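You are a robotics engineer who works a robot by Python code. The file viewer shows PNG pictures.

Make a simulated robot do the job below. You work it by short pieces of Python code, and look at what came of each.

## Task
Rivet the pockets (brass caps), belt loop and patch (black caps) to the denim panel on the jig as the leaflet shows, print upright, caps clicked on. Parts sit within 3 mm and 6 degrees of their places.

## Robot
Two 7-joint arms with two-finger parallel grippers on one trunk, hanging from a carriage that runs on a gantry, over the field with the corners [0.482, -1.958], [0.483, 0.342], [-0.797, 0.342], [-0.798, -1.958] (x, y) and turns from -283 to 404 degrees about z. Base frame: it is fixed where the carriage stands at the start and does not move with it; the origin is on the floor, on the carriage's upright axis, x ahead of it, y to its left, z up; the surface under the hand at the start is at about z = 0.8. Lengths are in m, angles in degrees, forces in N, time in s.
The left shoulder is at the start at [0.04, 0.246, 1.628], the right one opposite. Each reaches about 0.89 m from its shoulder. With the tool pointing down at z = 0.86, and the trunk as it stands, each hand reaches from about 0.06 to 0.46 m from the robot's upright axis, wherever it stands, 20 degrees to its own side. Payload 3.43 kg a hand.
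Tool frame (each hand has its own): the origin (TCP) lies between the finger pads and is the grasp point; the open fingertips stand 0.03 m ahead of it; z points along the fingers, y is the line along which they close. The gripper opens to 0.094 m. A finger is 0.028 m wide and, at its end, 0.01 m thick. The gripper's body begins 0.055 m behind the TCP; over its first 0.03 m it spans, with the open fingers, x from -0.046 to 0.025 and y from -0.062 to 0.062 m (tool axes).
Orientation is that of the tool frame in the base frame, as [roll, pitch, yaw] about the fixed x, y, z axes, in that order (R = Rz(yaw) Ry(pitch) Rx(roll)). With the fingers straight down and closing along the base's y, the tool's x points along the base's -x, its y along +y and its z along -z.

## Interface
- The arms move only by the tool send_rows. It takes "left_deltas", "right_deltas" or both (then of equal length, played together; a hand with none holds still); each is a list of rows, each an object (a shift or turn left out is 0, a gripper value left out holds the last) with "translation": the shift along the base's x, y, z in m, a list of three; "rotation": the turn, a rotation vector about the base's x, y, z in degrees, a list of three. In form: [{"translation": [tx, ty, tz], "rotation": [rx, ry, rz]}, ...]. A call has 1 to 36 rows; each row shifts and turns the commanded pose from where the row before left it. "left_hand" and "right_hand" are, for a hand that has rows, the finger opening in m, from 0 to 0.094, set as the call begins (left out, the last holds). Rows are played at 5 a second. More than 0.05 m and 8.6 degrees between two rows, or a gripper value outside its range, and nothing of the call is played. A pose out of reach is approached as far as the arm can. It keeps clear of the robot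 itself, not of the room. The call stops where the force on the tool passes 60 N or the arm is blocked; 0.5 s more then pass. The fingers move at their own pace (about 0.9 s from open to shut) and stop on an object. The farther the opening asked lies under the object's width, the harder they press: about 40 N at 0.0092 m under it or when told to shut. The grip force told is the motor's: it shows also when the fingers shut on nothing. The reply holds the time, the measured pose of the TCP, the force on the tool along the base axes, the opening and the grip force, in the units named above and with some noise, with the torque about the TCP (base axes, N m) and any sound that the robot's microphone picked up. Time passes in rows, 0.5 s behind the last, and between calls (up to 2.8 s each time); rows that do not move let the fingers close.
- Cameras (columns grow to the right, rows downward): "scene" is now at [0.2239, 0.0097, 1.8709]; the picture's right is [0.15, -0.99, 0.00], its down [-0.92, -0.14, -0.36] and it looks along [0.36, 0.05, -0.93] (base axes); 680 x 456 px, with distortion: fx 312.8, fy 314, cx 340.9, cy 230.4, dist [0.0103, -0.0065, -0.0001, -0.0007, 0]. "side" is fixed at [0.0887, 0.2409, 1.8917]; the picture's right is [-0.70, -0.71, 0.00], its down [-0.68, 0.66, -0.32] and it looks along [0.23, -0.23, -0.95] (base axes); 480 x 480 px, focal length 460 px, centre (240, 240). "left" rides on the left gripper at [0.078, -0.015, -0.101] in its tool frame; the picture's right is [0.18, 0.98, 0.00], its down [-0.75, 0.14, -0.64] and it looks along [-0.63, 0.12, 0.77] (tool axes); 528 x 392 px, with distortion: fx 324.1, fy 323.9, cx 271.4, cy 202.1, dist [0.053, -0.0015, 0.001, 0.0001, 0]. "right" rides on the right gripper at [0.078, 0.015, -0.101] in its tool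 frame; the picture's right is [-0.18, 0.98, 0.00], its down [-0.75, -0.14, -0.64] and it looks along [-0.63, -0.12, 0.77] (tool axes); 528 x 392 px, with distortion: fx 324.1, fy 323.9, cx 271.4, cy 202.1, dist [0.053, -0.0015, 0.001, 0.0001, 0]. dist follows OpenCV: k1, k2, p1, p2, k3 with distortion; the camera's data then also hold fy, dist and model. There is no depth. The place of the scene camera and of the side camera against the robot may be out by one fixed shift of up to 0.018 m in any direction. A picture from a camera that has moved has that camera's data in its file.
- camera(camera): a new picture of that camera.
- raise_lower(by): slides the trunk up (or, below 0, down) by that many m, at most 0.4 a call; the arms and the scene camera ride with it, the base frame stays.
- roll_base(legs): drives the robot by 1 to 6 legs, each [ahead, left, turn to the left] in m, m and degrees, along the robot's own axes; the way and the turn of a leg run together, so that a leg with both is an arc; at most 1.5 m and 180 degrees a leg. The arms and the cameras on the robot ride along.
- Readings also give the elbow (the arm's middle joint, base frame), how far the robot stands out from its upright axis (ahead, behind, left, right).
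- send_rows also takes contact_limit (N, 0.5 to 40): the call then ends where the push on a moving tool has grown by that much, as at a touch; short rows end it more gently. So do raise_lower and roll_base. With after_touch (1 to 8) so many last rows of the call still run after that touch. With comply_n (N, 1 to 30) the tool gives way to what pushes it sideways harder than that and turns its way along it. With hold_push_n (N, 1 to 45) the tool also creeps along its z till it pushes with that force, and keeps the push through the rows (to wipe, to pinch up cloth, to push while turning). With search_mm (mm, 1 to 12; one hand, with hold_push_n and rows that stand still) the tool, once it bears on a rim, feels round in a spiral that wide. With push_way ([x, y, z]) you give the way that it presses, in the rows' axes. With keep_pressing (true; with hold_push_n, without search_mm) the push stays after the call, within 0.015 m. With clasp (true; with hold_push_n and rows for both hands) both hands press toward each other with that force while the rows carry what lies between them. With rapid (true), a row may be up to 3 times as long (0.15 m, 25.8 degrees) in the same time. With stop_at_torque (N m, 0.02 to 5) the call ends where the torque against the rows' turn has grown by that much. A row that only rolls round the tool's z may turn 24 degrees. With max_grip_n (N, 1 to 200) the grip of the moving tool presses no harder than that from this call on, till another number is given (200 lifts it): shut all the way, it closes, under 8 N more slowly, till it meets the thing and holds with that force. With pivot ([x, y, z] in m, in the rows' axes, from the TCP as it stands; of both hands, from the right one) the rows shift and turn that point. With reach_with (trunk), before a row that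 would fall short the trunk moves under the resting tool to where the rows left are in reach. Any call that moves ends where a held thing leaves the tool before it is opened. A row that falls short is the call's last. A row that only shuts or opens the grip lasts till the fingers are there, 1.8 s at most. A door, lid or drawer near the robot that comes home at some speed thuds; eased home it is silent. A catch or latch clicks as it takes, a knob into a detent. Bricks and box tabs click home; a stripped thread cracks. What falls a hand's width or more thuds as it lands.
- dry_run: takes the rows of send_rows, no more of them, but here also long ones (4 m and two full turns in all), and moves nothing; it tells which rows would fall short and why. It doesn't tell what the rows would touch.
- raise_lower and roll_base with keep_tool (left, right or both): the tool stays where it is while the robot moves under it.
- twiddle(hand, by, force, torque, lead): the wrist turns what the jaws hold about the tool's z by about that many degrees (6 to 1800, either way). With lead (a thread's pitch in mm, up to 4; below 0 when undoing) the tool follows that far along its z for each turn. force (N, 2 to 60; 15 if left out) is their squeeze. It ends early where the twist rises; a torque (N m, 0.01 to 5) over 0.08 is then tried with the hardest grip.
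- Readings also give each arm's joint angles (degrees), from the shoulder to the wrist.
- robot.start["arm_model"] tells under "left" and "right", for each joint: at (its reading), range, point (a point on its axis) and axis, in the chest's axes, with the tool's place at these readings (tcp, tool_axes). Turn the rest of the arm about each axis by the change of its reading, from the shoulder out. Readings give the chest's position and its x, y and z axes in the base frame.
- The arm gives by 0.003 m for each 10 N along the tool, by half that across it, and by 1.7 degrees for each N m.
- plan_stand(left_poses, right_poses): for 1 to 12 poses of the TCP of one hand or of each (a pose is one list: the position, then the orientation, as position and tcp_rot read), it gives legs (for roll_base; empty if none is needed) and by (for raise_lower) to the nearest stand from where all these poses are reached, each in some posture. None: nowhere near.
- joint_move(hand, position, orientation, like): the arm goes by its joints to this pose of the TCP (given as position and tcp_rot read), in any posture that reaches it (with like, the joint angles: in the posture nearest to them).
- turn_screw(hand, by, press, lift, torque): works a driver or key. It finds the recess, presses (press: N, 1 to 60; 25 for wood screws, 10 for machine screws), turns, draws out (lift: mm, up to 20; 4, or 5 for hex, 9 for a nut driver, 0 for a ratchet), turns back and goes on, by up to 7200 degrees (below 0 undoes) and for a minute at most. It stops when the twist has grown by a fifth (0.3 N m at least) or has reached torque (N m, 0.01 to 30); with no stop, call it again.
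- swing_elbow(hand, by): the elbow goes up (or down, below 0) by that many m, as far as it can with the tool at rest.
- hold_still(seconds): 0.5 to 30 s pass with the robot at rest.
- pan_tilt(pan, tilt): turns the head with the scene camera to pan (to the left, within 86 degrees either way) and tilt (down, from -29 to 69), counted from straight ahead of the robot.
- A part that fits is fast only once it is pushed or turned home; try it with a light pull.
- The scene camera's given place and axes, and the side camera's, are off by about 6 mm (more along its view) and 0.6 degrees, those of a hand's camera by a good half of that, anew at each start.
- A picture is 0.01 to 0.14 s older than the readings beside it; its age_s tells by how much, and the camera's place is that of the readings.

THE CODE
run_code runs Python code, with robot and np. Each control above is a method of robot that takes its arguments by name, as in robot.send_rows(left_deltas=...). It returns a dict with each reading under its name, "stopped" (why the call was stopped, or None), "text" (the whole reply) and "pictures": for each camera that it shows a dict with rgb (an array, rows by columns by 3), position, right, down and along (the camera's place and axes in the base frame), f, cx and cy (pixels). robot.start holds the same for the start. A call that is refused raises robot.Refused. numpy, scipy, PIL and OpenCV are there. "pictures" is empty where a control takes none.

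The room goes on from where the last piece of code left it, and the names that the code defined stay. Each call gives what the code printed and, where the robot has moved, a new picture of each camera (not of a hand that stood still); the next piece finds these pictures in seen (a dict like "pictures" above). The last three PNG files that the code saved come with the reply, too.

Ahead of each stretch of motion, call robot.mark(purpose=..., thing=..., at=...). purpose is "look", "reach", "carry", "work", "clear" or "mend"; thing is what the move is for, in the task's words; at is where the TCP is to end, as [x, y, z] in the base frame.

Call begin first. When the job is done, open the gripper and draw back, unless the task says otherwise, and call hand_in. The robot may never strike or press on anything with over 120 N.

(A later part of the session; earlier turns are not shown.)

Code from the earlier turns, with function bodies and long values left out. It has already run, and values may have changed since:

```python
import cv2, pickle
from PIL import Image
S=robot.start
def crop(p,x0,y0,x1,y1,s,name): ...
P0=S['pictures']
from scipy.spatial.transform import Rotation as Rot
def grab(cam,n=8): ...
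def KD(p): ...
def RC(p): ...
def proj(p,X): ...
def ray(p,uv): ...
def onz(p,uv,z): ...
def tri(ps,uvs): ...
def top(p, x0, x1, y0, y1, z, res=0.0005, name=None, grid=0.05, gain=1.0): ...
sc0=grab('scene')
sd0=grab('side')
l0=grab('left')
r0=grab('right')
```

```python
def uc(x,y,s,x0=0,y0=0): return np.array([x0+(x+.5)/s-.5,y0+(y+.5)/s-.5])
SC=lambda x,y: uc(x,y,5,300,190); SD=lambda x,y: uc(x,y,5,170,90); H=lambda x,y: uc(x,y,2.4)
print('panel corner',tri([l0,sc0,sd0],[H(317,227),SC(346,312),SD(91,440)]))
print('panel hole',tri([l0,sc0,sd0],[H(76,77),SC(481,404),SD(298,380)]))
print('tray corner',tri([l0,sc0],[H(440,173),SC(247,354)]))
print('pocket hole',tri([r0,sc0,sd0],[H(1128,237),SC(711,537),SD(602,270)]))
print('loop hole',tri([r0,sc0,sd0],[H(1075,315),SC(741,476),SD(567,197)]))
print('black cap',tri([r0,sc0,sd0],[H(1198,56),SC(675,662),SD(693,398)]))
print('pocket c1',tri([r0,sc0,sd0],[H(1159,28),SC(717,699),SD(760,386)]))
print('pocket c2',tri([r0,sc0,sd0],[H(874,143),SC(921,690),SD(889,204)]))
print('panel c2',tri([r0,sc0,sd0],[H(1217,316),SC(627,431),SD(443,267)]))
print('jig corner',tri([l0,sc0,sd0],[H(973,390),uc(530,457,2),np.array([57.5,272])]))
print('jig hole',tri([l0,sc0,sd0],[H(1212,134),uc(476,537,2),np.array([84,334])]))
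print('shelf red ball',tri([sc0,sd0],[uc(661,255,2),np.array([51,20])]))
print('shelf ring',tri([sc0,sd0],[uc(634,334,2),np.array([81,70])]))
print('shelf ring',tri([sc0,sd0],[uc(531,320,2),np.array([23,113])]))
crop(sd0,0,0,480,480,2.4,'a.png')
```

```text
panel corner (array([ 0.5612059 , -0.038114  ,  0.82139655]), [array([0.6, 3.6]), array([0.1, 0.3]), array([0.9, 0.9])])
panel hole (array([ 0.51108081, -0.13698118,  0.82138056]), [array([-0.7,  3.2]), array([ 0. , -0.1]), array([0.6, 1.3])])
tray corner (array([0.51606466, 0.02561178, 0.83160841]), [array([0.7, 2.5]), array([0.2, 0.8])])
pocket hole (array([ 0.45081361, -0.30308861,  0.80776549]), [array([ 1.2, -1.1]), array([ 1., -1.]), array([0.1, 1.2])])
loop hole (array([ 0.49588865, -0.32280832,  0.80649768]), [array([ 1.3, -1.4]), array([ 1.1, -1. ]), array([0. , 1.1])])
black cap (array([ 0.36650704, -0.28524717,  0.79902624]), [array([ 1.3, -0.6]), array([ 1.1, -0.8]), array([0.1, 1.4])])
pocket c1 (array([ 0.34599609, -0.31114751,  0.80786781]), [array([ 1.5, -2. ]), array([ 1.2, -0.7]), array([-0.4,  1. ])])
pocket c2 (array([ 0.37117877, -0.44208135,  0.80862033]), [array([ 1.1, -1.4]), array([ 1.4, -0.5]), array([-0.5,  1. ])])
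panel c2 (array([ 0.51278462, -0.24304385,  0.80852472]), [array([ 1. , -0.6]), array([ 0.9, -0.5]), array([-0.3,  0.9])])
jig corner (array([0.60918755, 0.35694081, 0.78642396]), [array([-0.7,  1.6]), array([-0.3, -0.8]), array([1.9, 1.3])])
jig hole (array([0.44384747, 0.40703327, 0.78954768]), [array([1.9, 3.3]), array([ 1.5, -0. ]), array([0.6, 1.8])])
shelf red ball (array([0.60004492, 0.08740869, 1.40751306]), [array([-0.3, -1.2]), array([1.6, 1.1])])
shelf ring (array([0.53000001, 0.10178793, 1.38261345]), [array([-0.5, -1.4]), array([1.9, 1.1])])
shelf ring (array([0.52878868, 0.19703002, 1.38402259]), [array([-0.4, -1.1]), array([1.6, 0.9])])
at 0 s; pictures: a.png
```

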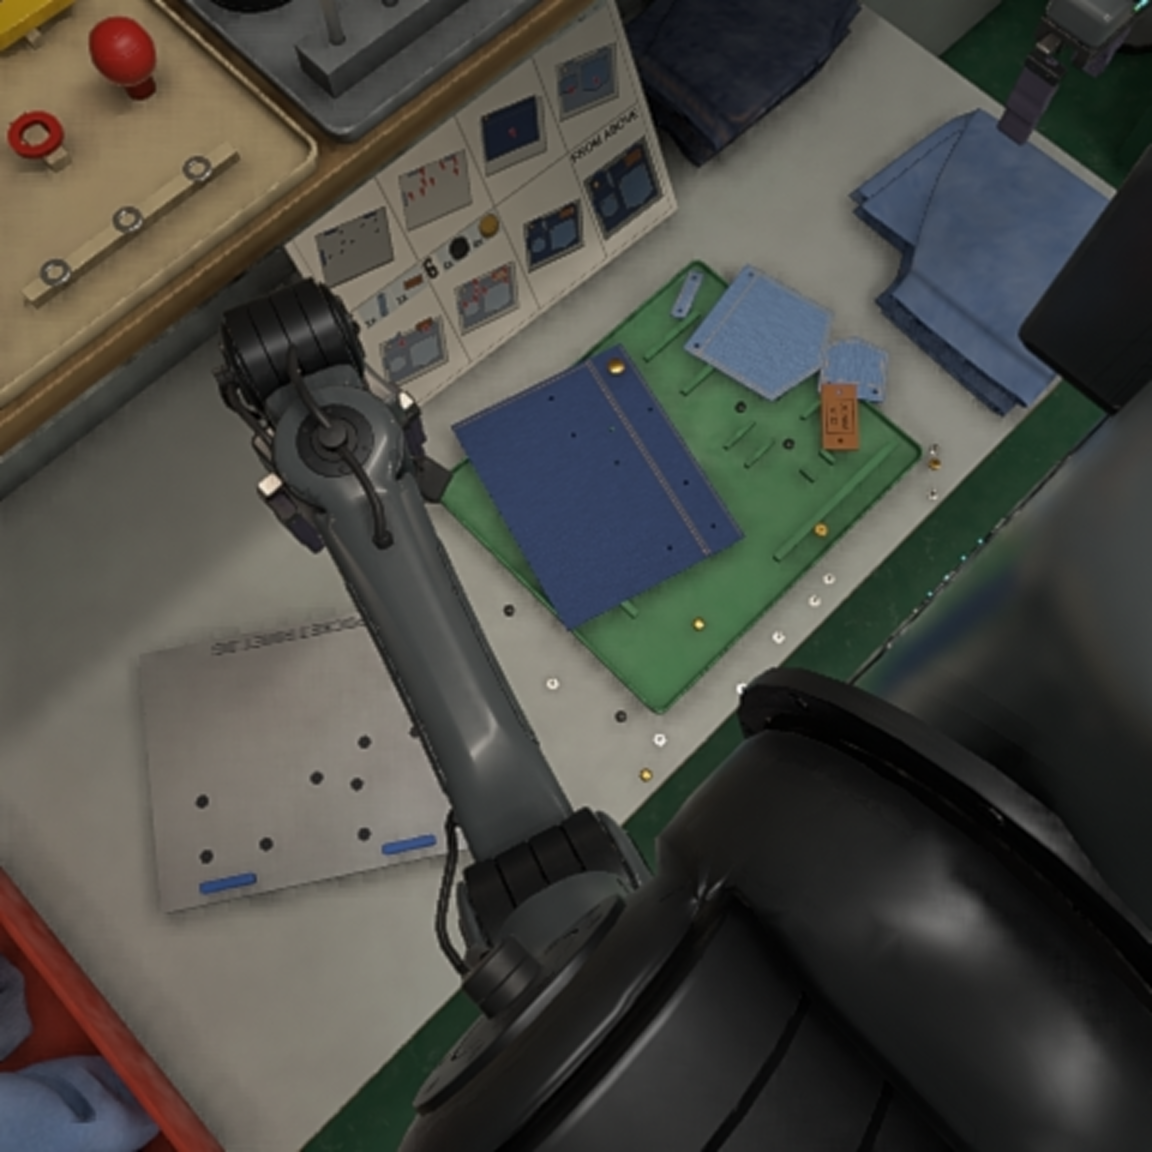

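```python
r=robot.camera(camera='left'); print(r.keys())
for i in range(4):
    r=robot.camera(camera='left'); p=r['pictures']['left']; print(p['position'],p['along'],p['right'])
from scipy.optimize import least_squares
AM=S['arm_model']
def fk(hand,q,full=False):
    m=AM[hand]; R=np.eye(3); t=np.zeros(3); pts=[]
    for i in range(7):
        a=np.array(m['axis'][i]); a=a/np.linalg.norm(a); p=np.array(m['point'][i])
        pts.append(R@p+t)
        th=np.radians(q[i]-m['at'][i]); Kx=np.array([[0,-a[2],a[1]],[a[2],0,-a[0]],[-a[1],a[0],0]])
        Ri=np.eye(3)+np.sin(th)*Kx+(1-np.cos(th))*Kx@Kx
        t=R@(p-Ri@p)+t; R=R@Ri
    P=R@np.array(m['tcp'])+t; T=R@np.array(m['tool_axes']).T
    return (P,T,np.array(pts)) if full else (P,T)
def Rz(a): return Rot.from_euler('z',a,degrees=True).as_matrix()
def Rv(v): return Rot.from_rotvec(np.radians(np.array(v,float))).as_matrix()
def rpy(R): return Rot.from_matrix(R).as_euler('xyz',degrees=True)
def Rrpy(e): return Rot.from_euler('xyz',e,degrees=True).as_matrix()
RD=np.diag([-1.,1,-1])
def ik(hand,P,R,stand,q0=None,tries=1,w=0.0004):
    # stand = (x,y,heading,chest z)
    B=Rz(stand[2]); Pc=B.T@(np.array(P)-np.array([stand[0],stand[1],stand[3]])); Rc=B.T@R
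    rg=np.array(AM[hand]['range']); mid=rg.mean(1); hw=(rg[:,1]-rg[:,0])/2
    best=None; rs=np.random.RandomState(0)
    for k in range(tries):
        s=np.array(q0 if q0 is not None else AM[hand]['at'],float) if k==0 else mid+hw*rs.uniform(-.8,.8,7)
        s=np.clip(s,rg[:,0]+.01,rg[:,1]-.01)
        def f(q):
            p,T=fk(hand,q)
            return np.r_[p-Pc,0.2*Rot.from_matrix(T@Rc.T).as_rotvec(),w*((q-mid)/hw)**3]
        o=least_squares(f,s,bounds=(rg[:,0],rg[:,1]),x_scale=50,max_nfev=60)
        e=np.linalg.norm(o.fun[:6]); mg=np.min(np.minimum(o.x-rg[:,0],rg[:,1]-o.x))
        sc=e*1e4-min(mg,30)*0.1
        if best is None or sc<best[0]: best=(sc,o.x,e,mg)
    return best[1],best[2],best[3]
print(fk('left',S['left_joint angles']))
import time; t=time.time()
pts={'post0':(0.29,0.077),'post1':(0.175,0.04),'post2':(0.152,-0.055),'post5':(0.168,-0.206),'post6':(0.187,-0.40),'loop':(0.51,-0.35),'pocket':(0.42,-0.37),'jigA':(0.445,0.405),'jigB':(0.31,0.31),'jigC':(0.35,0.21)}
for st in [(0,0,0,1.38),(0,-0.2,0,1.38),(-0.05,-0.2,0,1.30),(-0.05,-0.1,-20,1.38)]:
    print(st)
    for k,v in pts.items():
        o=[]
        for h in ('left','right'):
            q,e,mg=ik(h,[*v,0.83],RD,st,q0=[5,20,-17,90,0,-70,18])
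            o.append('%s e%.3f m%.0f %s'%(h,e,mg,np.round(q).astype(int)))
        print('  ',k,*o)
print(time.time()-t)
```

```text
dict_keys(['stopped', 'text', 'taken', 'pictures'])
[0.3701 0.1011 1.2159] [ 0.6315  0.118  -0.7663] [-0.1838  0.983   0.    ]
[0.3701 0.1011 1.2159] [ 0.6315  0.118  -0.7663] [-0.1838  0.983   0.    ]
[0.3701 0.1011 1.2159] [ 0.6315  0.118  -0.7663] [-0.1838  0.983   0.    ]
[0.3701 0.1011 1.2159] [ 0.6315  0.118  -0.7663] [-0.1838  0.983   0.    ]
(array([ 0.44904016,  0.11507047, -0.51242887]), array([[-9.99998660e-01,  1.62146757e-03,  2.45555310e-04],
       [ 1.62159021e-03,  9.99998565e-01,  5.00049327e-04],
       [-2.44744144e-04,  5.00446848e-04, -9.99999845e-01]]))
(0, 0, 0, 1.38)
   post0 left e0.000 m24 [-11  10 -38 106  19 -91  20] right e0.000 m21 [  2  -2 -53  89   3 -91  50]
   post1 left e0.000 m26 [-15  20 -52 113  -8 -89  63] right e0.000 m24 [ -5  12 -67 104   9 -91  58]
   post2 left e0.000 m24 [ -4  11 -71 104   6 -91  65] right e0.000 m28 [-16  24 -54 116  -7 -87  65]
   post5 left e0.000 m10 [  4 -13 -73  75  -3 -89  76] right e0.000 m22 [-38  16  -7 122 -48 -79  63]
   post6 left e0.101 m0 [ 12 -23 -80  60 -12 -65  94] right e0.000 m28 [-24  74 -29 116 -44 -34 101]
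   loop left e0.136 m0 [ 40 -23 -64  37 -29 -46  95] right e0.000 m29 [ 18   9  15  67 -46 -86  29]
   pocket left e0.122 m0 [ 34 -23 -69  45 -28 -51 100] right e0.000 m24 [  4   1  26  87 -41 -91  14]
   jigA left e0.000 m25 [  9   5  28  80 -40 -90  12] right e0.153 m0 [ 37 -23 -71  44 -27 -45 102]
   jigB left e0.000 m20 [-19  -3   8 109  19 -90 -27] right e0.057 m0 [ 21 -23 -66  53 -23 -69  91]
   jigC left e0.000 m24 [-13   3 -12 104  22 -91 -10] right e0.003 m0 [ 22 -23 -52  50 -25 -80  80]
(0, -0.2, 0, 1.38)
   post0 left e0.000 m21 [-24  -2   4 113   9 -89 -14] right e0.031 m0 [ 18 -23 -64  55 -20 -76  86]
   post1 left e0.000 m22 [-39   8   5 122 -56 -78  57] right e0.000 m4 [  6 -19 -73  66  -6 -87  80]
   post2 left e0.000 m22 [-30  26 -28 122 -40 -81  76] right e0.000 m21 [  1  -2 -75  89   3 -91  72]
   post5 left e0.000 m25 [ -8  17 -64 109   7 -90  58] right e0.000 m25 [-11  17 -58 110 -10 -90  69]
   post6 left e0.000 m10 [  4 -13 -71  75  -4 -89  75] right e0.000 m23 [-37  11  -6 121 -41 -81  52]
   loop left e0.019 m0 [ 41 -23 -38  28 -24 -67  65] right e0.000 m23 [ 20   0  -8  68 -45 -86  52]
   pocket left e0.000 m1 [ 31 -22 -44  41 -32 -75  79] right e0.000 m23 [  0   1 -16  92  20 -92  -4]
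   jigA left e0.000 m36 [ 21  25  36  50 -36 -79  -7] right e0.302 m0 [ 38 -23 -83  49 -19 -31 112]
   jigB left e0.000 m22 [  0  -1  52  92 -35 -92 -17] right e0.200 m0 [ 26 -23 -81  54 -19 -45 105]
   jigC left e0.000 m9 [  3  50 -19  91 -75 -40  93] right e0.133 m0 [ 28 -23 -74  51 -24 -52 102]
(-0.05, -0.2, 0, 1.3)
   post0 left e0.000 m10 [ -14   10   -7  118   31 -105  -21] right e0.040 m0 [ 18 -23 -58  66 -15 -87  76]
   post1 left e0.000 m12 [-31  20 -20 132  43 -98 -15] right e0.000 m2 [  9 -21 -69  76   5 -98  65]
   post2 left e0.000 m12 [-21  30 -45 132  33 -98  19] right e0.000 m11 [   4   -5  -71   98   11 -104   61]
   post5 left e0.000 m11 [  -6   12  -56  118    5 -104   52] right e0.000 m11 [  -7   14  -55  119    6 -104   50]
   post6 left e0.000 m8 [   8  -15  -68   84   10 -101   59] right e0.000 m13 [ -25   23  -29  131   39 -100   -2]
   loop left e0.023 m0 [ 48 -23 -31  29 -34 -73  70] right e0.000 m17 [ 25  -4 -15  72  22 -98  -6]
   pocket left e0.009 m0 [ 39 -23 -36  42 -51 -80  93] right e0.000 m11 [  10    3  -19   94   25 -104   -6]
   jigA left e0.000 m27 [ 31  27  35  49 -46 -88   3] right e0.298 m0 [ 47 -23 -82  50 -24 -29 120]
   jigB left e0.000 m11 [   3    4   37   99    6 -104  -43] right e0.198 m0 [ 35 -23 -79  58 -27 -45 114]
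   jigC left e0.000 m10 [   0    6   15  102   25 -105  -39] right e0.134 m0 [ 38 -23 -71  54 -36 -52 113]
(-0.05, -0.1, -20, 1.38)
   post0 left e0.000 m22 [-26  -1  -2 115  42 -88 -21] right e0.029 m0 [ 15 -23 -66  57 -17 -78  65]
   post1 left e0.000 m20 [-43   9 -17 124  28 -79  11] right e0.000 m10 [  4 -13 -73  75  -6 -89  60]
   post2 left e0.000 m25 [-25  24 -44 119  17 -85  52] right e0.000 m23 [ -1   2 -70  94   1 -92  49]
   post5 left e0.000 m23 [ -4   8 -57 101  16 -92  61] right e0.000 m24 [ -9  12 -51 106  17 -91  15]
   post6 left e0.000 m2 [ 17 -21 -54  58 -18 -84  94] right e0.000 m24 [-16   4 -14 108  20 -91 -25]
   loop left e0.025 m1 [ 52 -22 -16  10   0 -61  47] right e0.002 m7 [ 52 -16 -12  10   0 -64   0]
   pocket left e0.001 m0 [ 45 -23 -29  19 -15 -68  70] right e0.000 m22 [ 29  -1 -17  55 -47 -80  42]
   jigA left e0.000 m28 [  6  16  61  70 -44 -87   1] right e0.305 m0 [ 26 -23 -85  56 -13 -37  87]
   jigB left e0.000 m11 [ -3 -12  69 104 -41 -92  -9] right e0.185 m0 [ 15 -23 -84  59 -12 -52  79]
   jigC left e0.000 m12 [-12 -11  42 107 -19 -91  -5] right e0.132 m0 [ 21 -23 -77  56 -19 -57  79]
20.57269549369812
at 0 s; pictures: none, as the robot has not moved
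```

```python
robot.mark(purpose="reach",thing="rivet posts (trunk down to working height)",at=[0.449,0.116,0.914])
r=robot.raise_lower(by=-0.2)
print(r['text'])
LAST=r
sc1=grab('scene'); l1=grab('left'); r1=grab('right'); sd1=grab('side')
top(sc1,0.12,0.62,-0.5,0.12,0.8,0.0005,'a.png')
crop(sc1,340,100,560,260,5,'b.png')
```

```text
time_s: 3.0
left_position: [0.4493, 0.1151, 0.9165]
left_tcp_rot: [179.9, 0.1, -179.9]
left_wrist_force: [0.1, 0.0, -0.1]
left_wrist_torque: [-0.01, 0.01, 0.02]
left_gripper_width: 0.094
left_grasp_force: 0.1
left_joint angles: [5.8, -1.9, -17.6, 90.7, -0.4, -96.8, 18.1]
left_elbow: [0.1036, 0.2286, 1.0928]
right_position: [0.3036, -0.5485, 0.9409]
right_tcp_rot: [-179.9, 0.0, -180.0]
right_wrist_force: [-0.8, -0.6, 0.6]
right_wrist_torque: [-0.02, 0.0, 0.0]
right_gripper_width: 0.0942
right_grasp_force: 0.1
right_joint angles: [-8.5, 79.2, -21.7, 94.5, -60.4, -12.9, 92.4]
right_elbow: [0.0587, -0.5782, 1.3491]
trunk travel left (down, up): [-0.581, 0.2]
robot x, y, heading: [0.0022, -0.002, -0.2]
stands out: [0.497, 0.094, 0.305, 0.641]
chest position: [0.0007, -0.0001, 1.4278]
chest axes: [[1.0, 0.0, 0.0], [0.0, 1.0, 0.0], [0.0, 0.0, 1.0]]
head pan, tilt: [8.7, 68.8]
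at 3 s; pictures: scene, right, left, side, a.png, b.png
```

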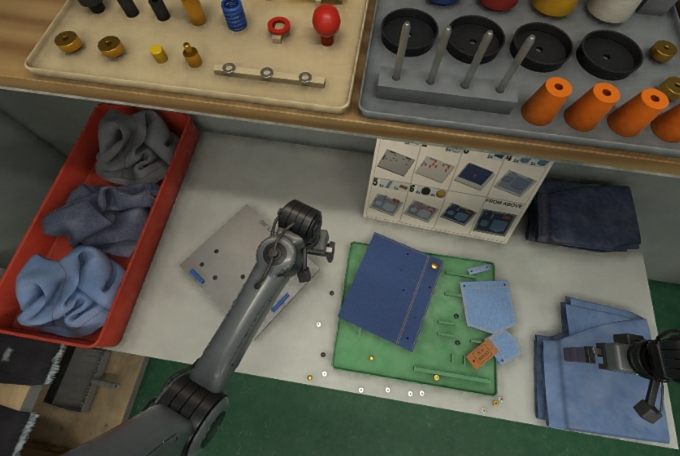

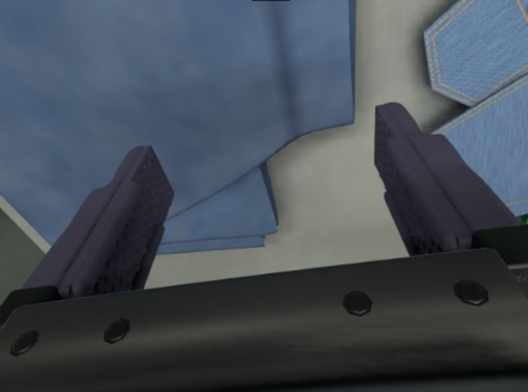

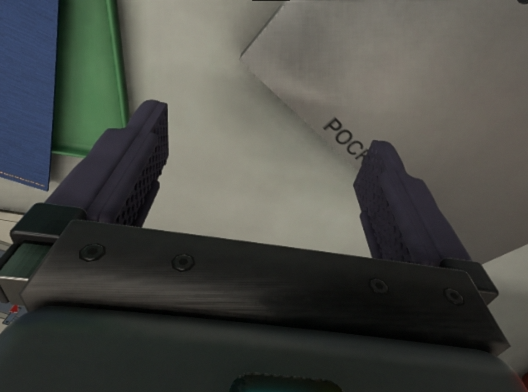

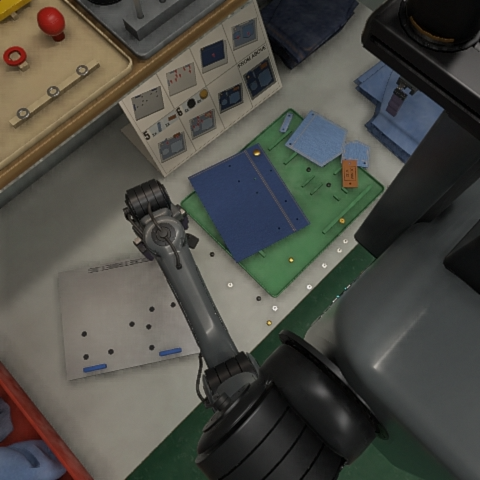

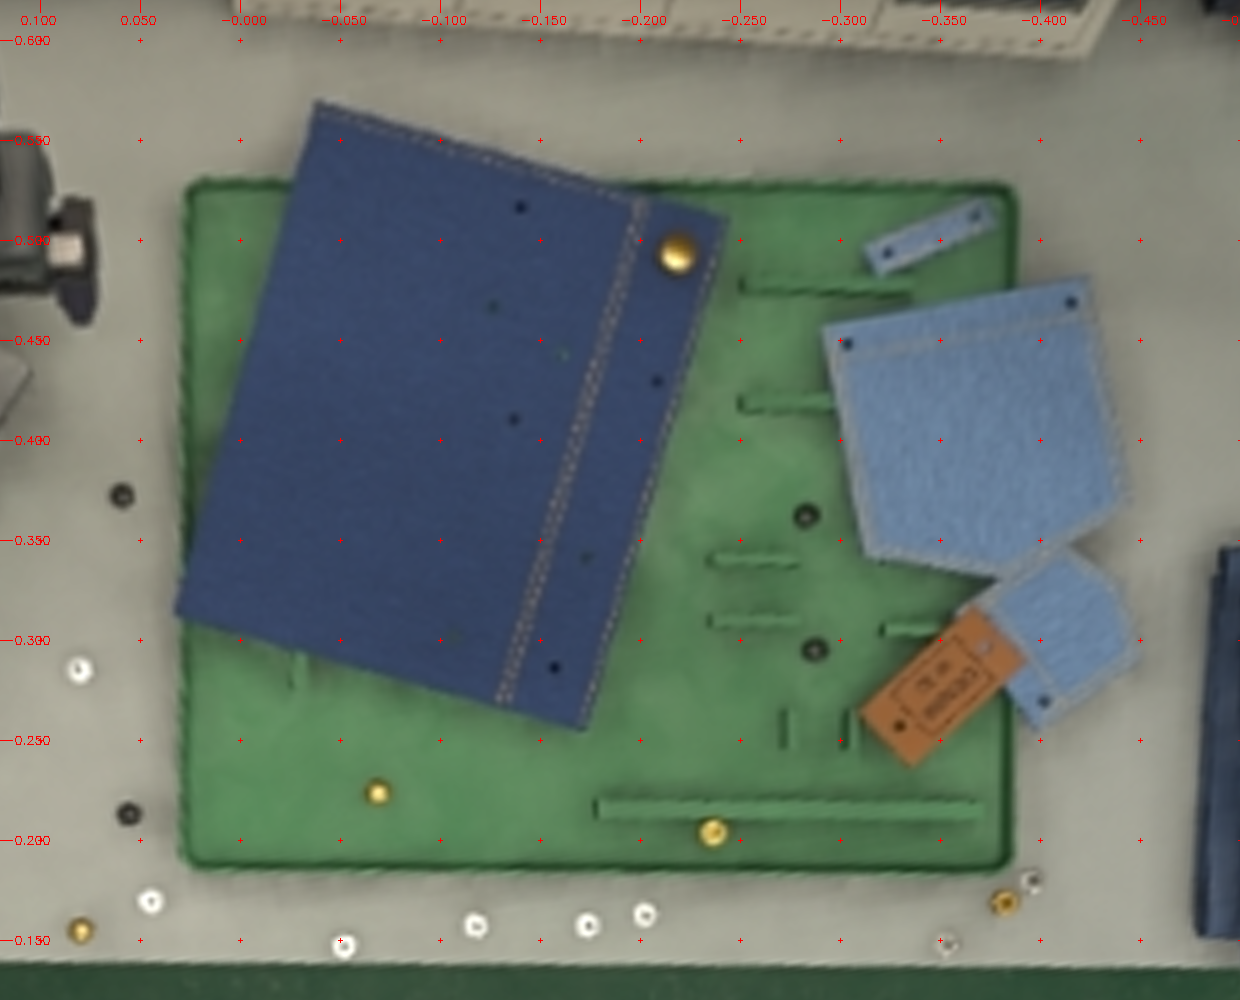

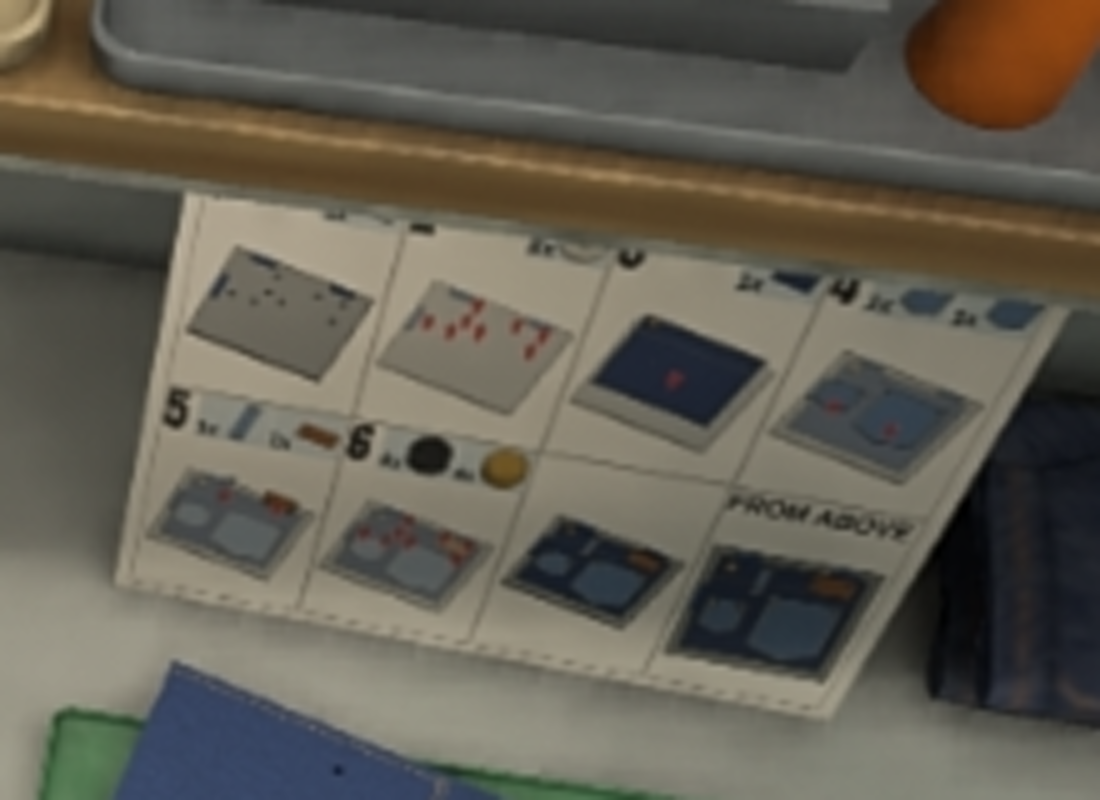

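```python
crop(r1,380,0,528,230,5,'a.png')
crop(l1,0,0,330,230,4,'b.png')
sdA=grab('side',24)
src=np.float32([[120,102],[255,0],[282,87],[165,175]])
dst=np.float32([[30,60],[1230,-60],[1230,720],[30,720]])
Hm=cv2.getPerspectiveTransform(src,dst)
Image.fromarray(np.clip(cv2.warpPerspective(sdA['rgb'],Hm,(1280,760),flags=cv2.INTER_CUBIC)*1.5,0,255).astype(np.uint8)).save('c.png')
```

```text
at 3 s; pictures: a.png, b.png, c.png
```

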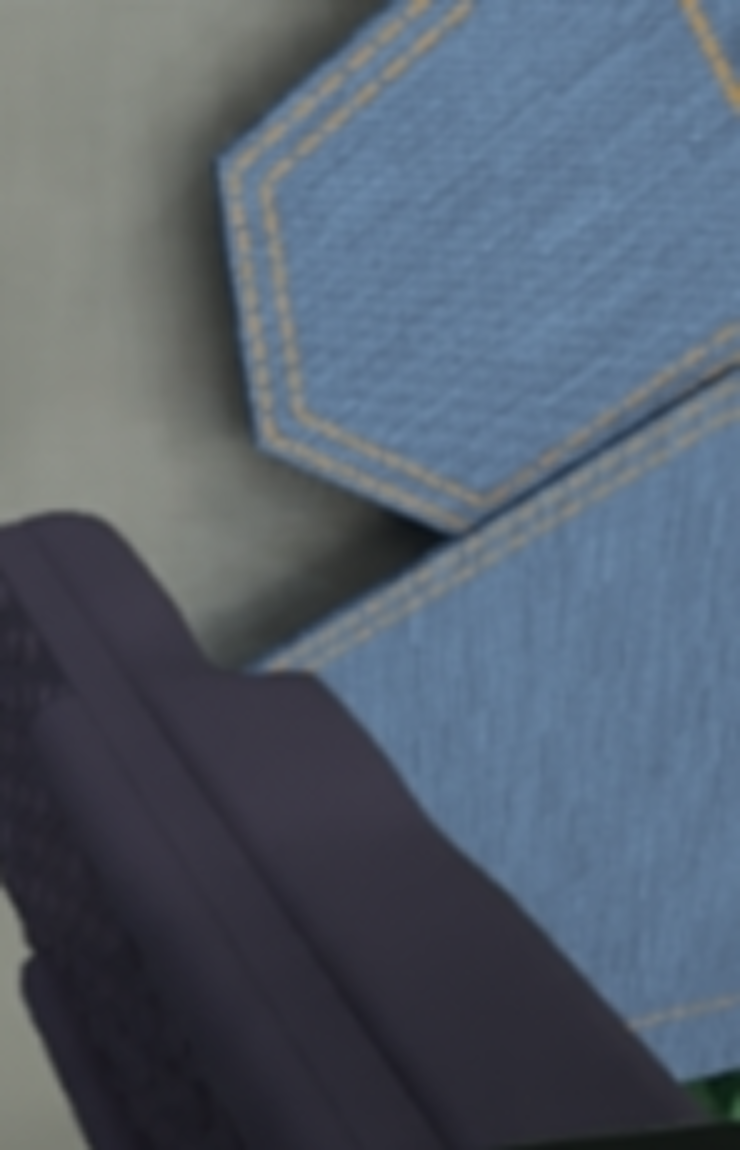

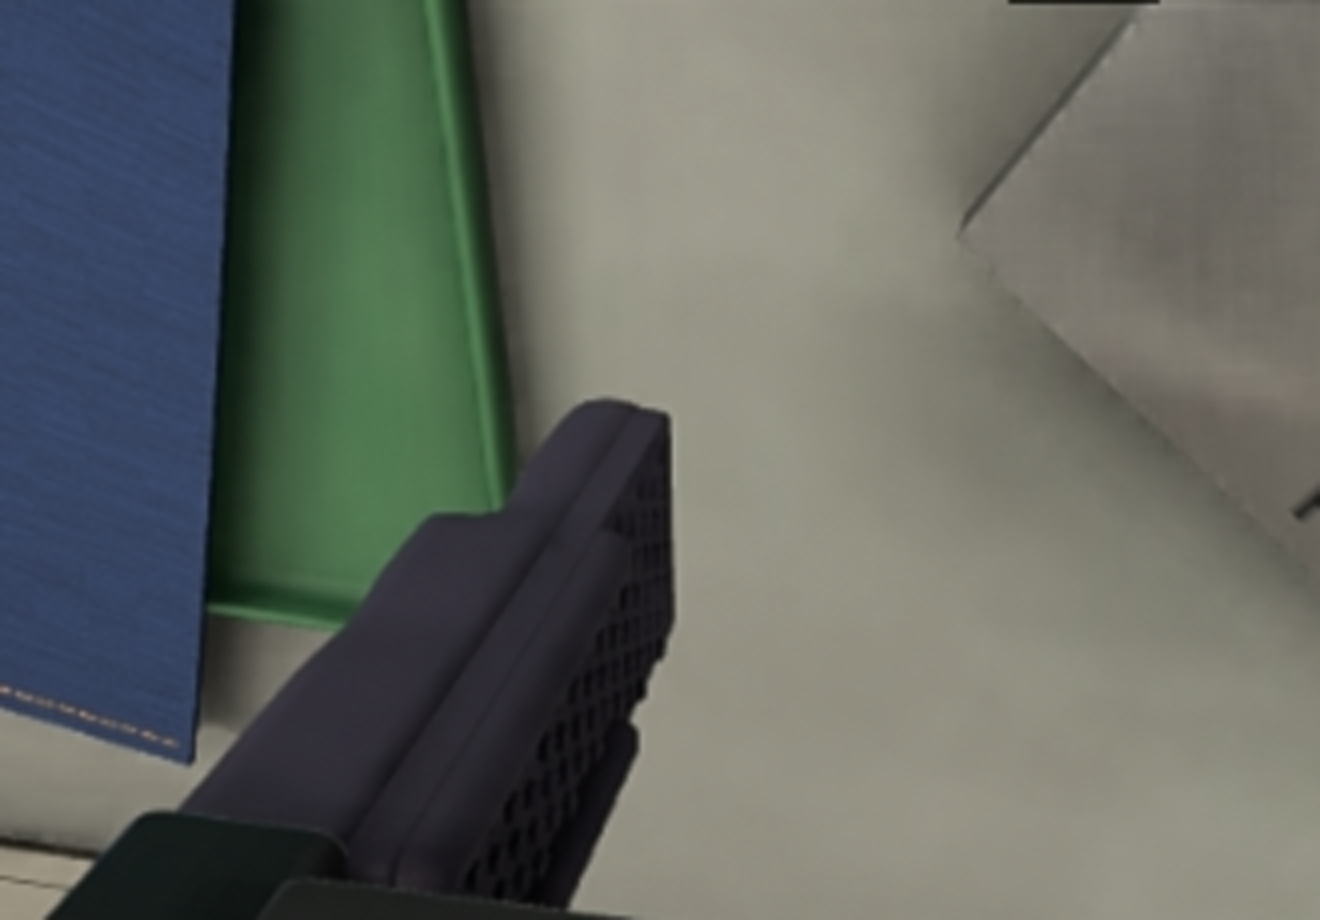

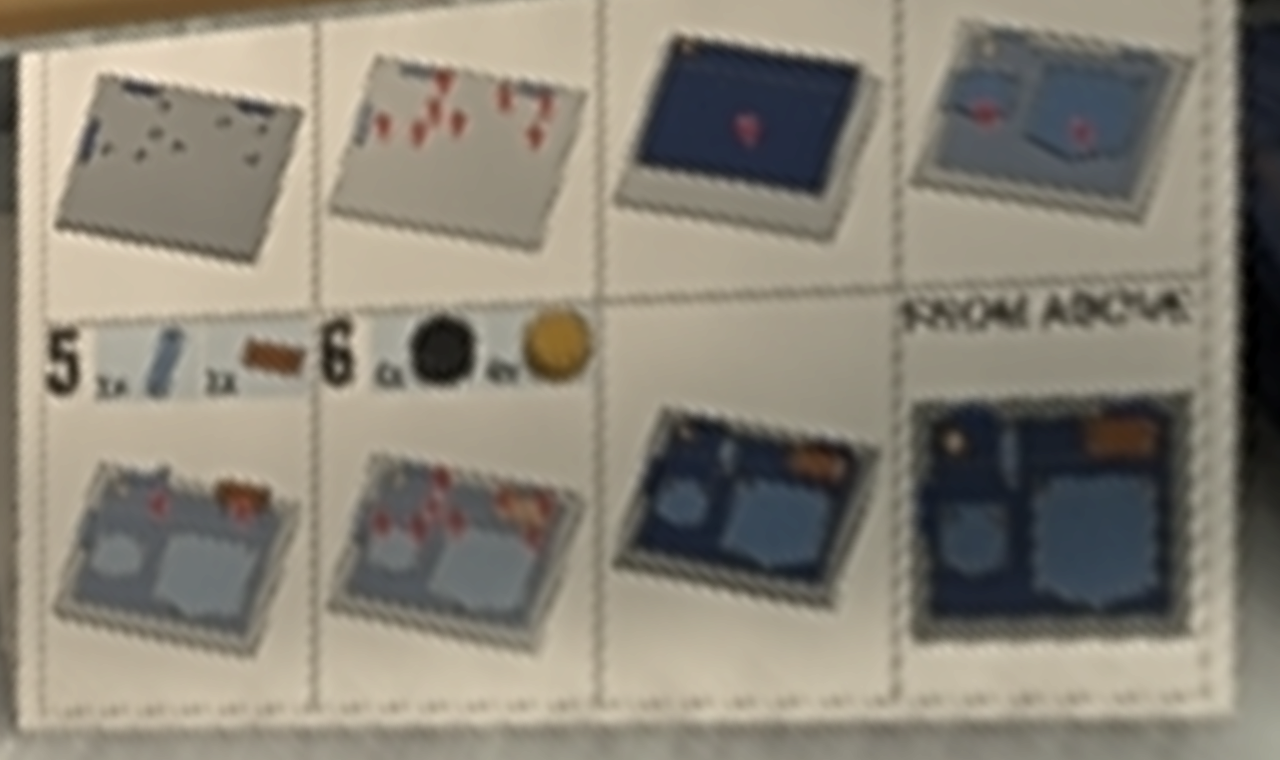

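```python
def pose(r,h): return np.array(r[h+'_position'],float),Rrpy(r[h+'_tcp_rot'])
CT={}
for h,p in (('left',l1),('right',r1)):
    P,R=pose(LAST,h)
    print(h,R.T@(p['position']-P)); print(np.round(RC(p)@R,4))
    im=cv2.resize(p['rgb'],None,fx=2.4,fy=2.4,interpolation=cv2.INTER_CUBIC); im=np.clip(im*1.6,0,255).astype(np.uint8)
    for s in (-1,1):
        X=np.array([[.014,s*.047,-.03],[.014,s*.047,.03],[-.014,s*.047,.03],[-.014,s*.047,-.03]])
        uv=(proj(p,X@R.T+P)+.5)*2.4-.5
        cv2.polylines(im,[uv.round().astype(np.int32)],False,(255,255,0),1)
        X=np.array([[.014,s*.047,.03],[.014,s*.057,.03]]); uv=(proj(p,X@R.T+P)+.5)*2.4-.5
        cv2.polylines(im,[uv.round().astype(np.int32)],False,(0,255,0),1)
    Image.fromarray(im[150:750]).save(h+'.png')
print(LAST['left_position'],LAST['left_tcp_rot'],LAST['pictures']['left']['position'],l1['position'])
```

```text
left [ 0.07864931 -0.01358748 -0.10026129]
[[ 1.821e-01  9.833e-01  6.000e-04]
 [-7.542e-01  1.400e-01 -6.415e-01]
 [-6.308e-01  1.164e-01  7.671e-01]]
right [ 0.0781      0.01392475 -0.10042446]
[[-0.1829  0.9831 -0.0012]
 [-0.7536 -0.141  -0.642 ]
 [-0.6314 -0.1165  0.7667]]
Traceback (most recent call last):
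  File "code8", line 15, in <module>
    print(LAST['left_position'],LAST['left_tcp_rot'],LAST['pictures']['left']['position'],l1['position'])
                                                     ~~~~~~~~~~~~~~~~^^^^^^^^
KeyError: 'left'
at 3 s; pictures: left.png, right.png
```

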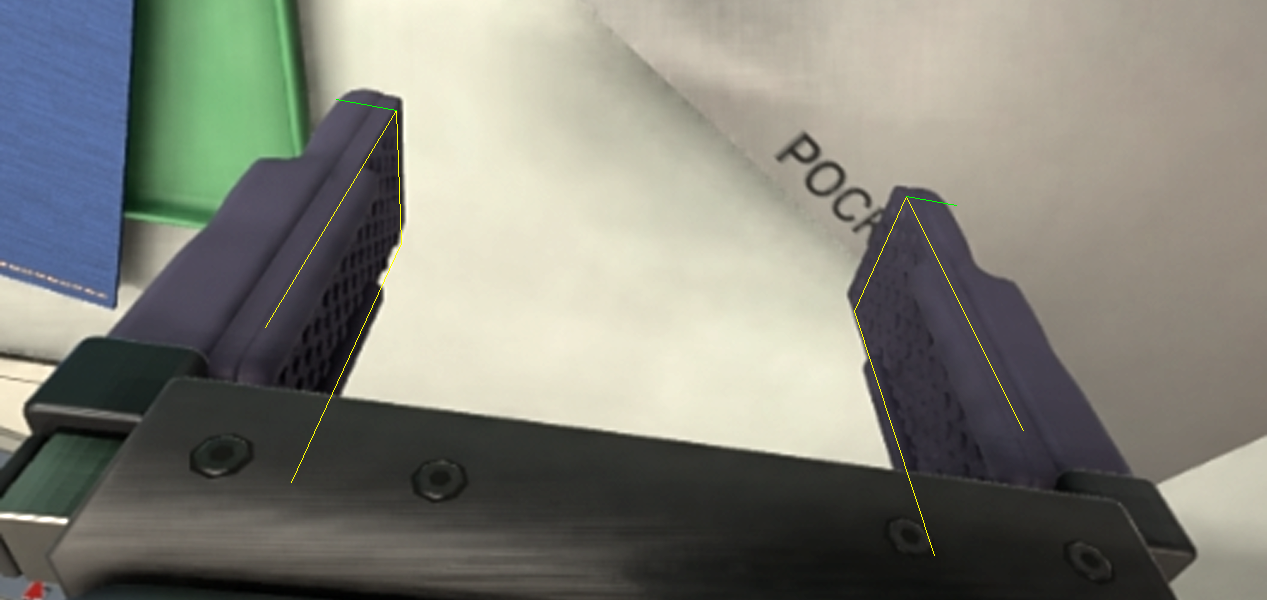

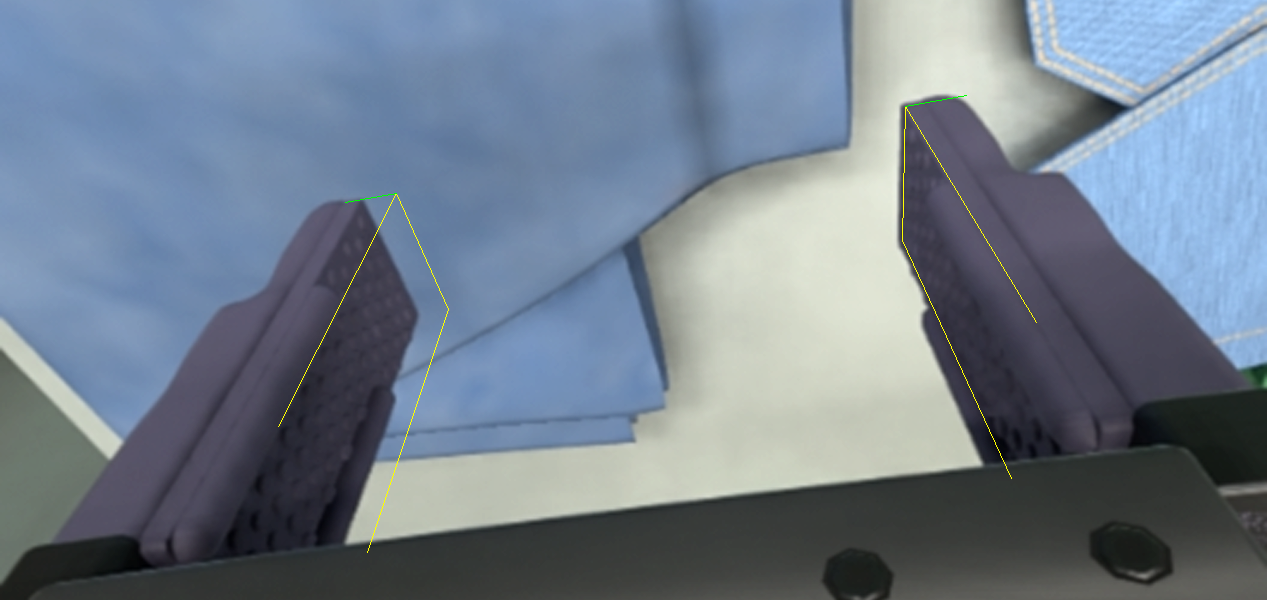

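```python
from scipy.spatial.transform import Slerp
CMD={'left':[np.array([0.4490,0.1153,0.9152]),RD.copy()],'right':[np.array([0.3030,-0.5489,0.9400]),RD.copy()]}
VIEWS=[]
def Rtool(yaw=0,tilt=0,roll=0):
    # yaw about z; tilt>0: fingers lean to point along tool -x (away from camera side); roll about tool x
    return Rz(yaw)@Rv([0,-tilt,0])@Rv([roll,0,0])@RD
def ang(R1,R2): return np.degrees(Rot.from_matrix(R2@R1.T).magnitude())
def dense(P0,R0,wps,rad=0.02):
    Ps=[np.array(P0,float)]+[np.array(w[0],float) for w in wps]; Rs=[R0]
    for w in wps: Rs.append(w[1] if w[1] is not None else Rs[-1])
    L=[max(np.linalg.norm(Ps[i+1]-Ps[i]),ang(Rs[i],Rs[i+1])*0.045/8.0,1e-6) for i in range(len(wps))]
    s=np.r_[0,np.cumsum(L)]; Ps=np.array(Ps); sl=Slerp(s,Rot.from_matrix(Rs))
    def at(t):
        t=float(np.clip(t,0,s[-1])); P=np.array([np.interp(t,s,Ps[:,k]) for k in range(3)])
        for i in range(1,len(s)-1):
            d=min(rad,L[i-1]*.45,L[i]*.45)
            if abs(t-s[i])<d:
                a=(t-s[i]+d)/(2*d); A=Ps[i]+(Ps[i-1]-Ps[i])*d/L[i-1]; B=Ps[i]+(Ps[i+1]-Ps[i])*d/L[i]
                P=(1-a)**2*A+2*a*(1-a)*Ps[i]+a*a*B
        return P,sl(t).as_matrix()
    return at,s[-1]
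def profile(Ltot,v=0.045,acc=0.018,n=None):
    if n is None:
        n=1
        while sum(min(v,acc*(i+.6),acc*(n-i-.6)) for i in range(n))<Ltot: n+=1
    w=np.array([min(v,acc*(i+.6),acc*(n-i-.6)) for i in range(n)]); return np.cumsum(w)/w.sum()
def torows(P0,R0,poses):
    rows=[]
    for P,R in poses:
        rows.append({'translation':[float(x) for x in P-P0],'rotation':[float(x) for x in np.degrees(Rot.from_matrix(R@R0.T).as_rotvec())]}); P0,R0=P,R
    return rows
def after(r,hands=('left','right'),reset=()):
    global LAST
    LAST=r
    for h in hands:
        P,R=pose(r,h)
        e=P-CMD[h][0]
        if h in reset or np.linalg.norm(e)>0.006: CMD[h]=[P,R]
    return r
def brief(r,hands):
    for h in hands:
        print(h,'t',r['time_s'],'pos',r[h+'_position'],'rot',r[h+'_tcp_rot'],'cmd',np.round(CMD[h][0],4),'F',r[h+'_wrist_force'],'T',r[h+'_wrist_torque'],'w',r[h+'_gripper_width'],'g',r[h+'_grasp_force'],'q',np.round(r[h+'_joint angles']).astype(int))
    if r['stopped']: print('STOPPED',r['stopped'])
    known=('time_s','left_','right_','trunk travel','robot x','stands out','chest ','head pan')
    for l in r['text'].split('\n'):
        if not l.startswith(known): print('  >',l)
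def go(left=None,right=None,lw=None,rw=None,v=0.045,acc=0.018,rad=0.02,pre=0,post=0,dry=False,quiet=False,**kw):
    plans={}
    for h,w in (('left',left),('right',right)):
        if w is not None: plans[h]=dense(CMD[h][0],CMD[h][1],w,rad) if len(w) else (None,0)
    Lm=max(p[1] for p in plans.values()); fr=profile(Lm,v,acc) if Lm>0 else []
    args={}; ends={}
    for h,(at,L) in plans.items():
        poses=[at(f*L) if at else tuple(CMD[h]) for f in fr]
        poses=[tuple(CMD[h])]*pre+poses; poses+= [poses[-1] if poses else tuple(CMD[h])]*post
        args[h+'_deltas']=torows(CMD[h][0],CMD[h][1],poses); ends[h]=poses[-1]
    if dry: return robot.dry_run(**args)['text']
    if lw is not None: args['left_hand']=lw
    if rw is not None: args['right_hand']=rw
    r=robot.send_rows(**args,**kw)
    for h in ends: CMD[h]=[ends[h][0].copy(),ends[h][1].copy()]
    rs=tuple(ends) if (r['stopped'] or 'hold_push_n' in kw or 'comply_n' in kw) else ()
    want={h:CMD[h][0].copy() for h in ends}
    after(r,reset=rs)
    for h in ends:
        if not rs and np.linalg.norm(want[h]-CMD[h][0])>0: print('!! off target',h,np.round(want[h],4))
    if not quiet: brief(r,ends)
    return r
def view(h,n=4,tag=''):
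    p=grab(h,n); p['hand']=h; p['cmd']=[CMD[h][0].copy(),CMD[h][1].copy()]; p['meas']=pose(LAST,h); p['w']=LAST[h+'_gripper_width']; p['tag']=tag
    VIEWS.append(p); p['id']=len(VIEWS)-1
    return p
for h,p in (('left',l1),('right',r1)):
    p['hand']=h; p['cmd']=[CMD[h][0].copy(),CMD[h][1].copy()]; p['meas']=pose(LAST,h); p['w']=0.094
for h,p in (('left',l0),('right',r0)):
    p['hand']=h; p['cmd']=[CMD[h][0]+[0,0,0.1995],CMD[h][1].copy()]; p['meas']=pose(S,h); p['w']=0.094
tgt=[0.297,0.078,0.885]
print(go(left=[(tgt,RD)],dry=True))
robot.mark(purpose="reach",thing="first rivet post",at=tgt)
r=go(left=[([0.33,0.086,0.905],RD),(tgt,RD)],lw=0.03)
print(r['pictures'].keys())
v1=view('left'); print(v1['position'],r['pictures']['left']['position'] if 'left' in r['pictures'] else None)
crop(v1,100,0,440,260,3.6,'a.png')
sd2=grab('side',8); sc2=grab('scene',8)
top(sd2,0.2,0.62,0.08,0.52,0.805,0.0005,'b.png')
top(sc2,0.2,0.62,0.08,0.52,0.805,0.0005,'c.png')
```

```text
every row is in reach
left t 4.8 pos [0.2962, 0.0789, 0.887] rot [179.9, 0.2, -179.9] cmd [0.297 0.078 0.885] F [0.5, -0.5, 0.0] T [0.0, 0.01, 0.04] w 0.0298 g 0.0 q [-12   8 -34 107   4 -92  31]
  > left joints allow a turn about the tool's z of: [260.0, -190.0]
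dict_keys([])
[0.217  0.064  0.9869] None
at 5 s; pictures: scene, left, side, a.png, b.png, c.png
```

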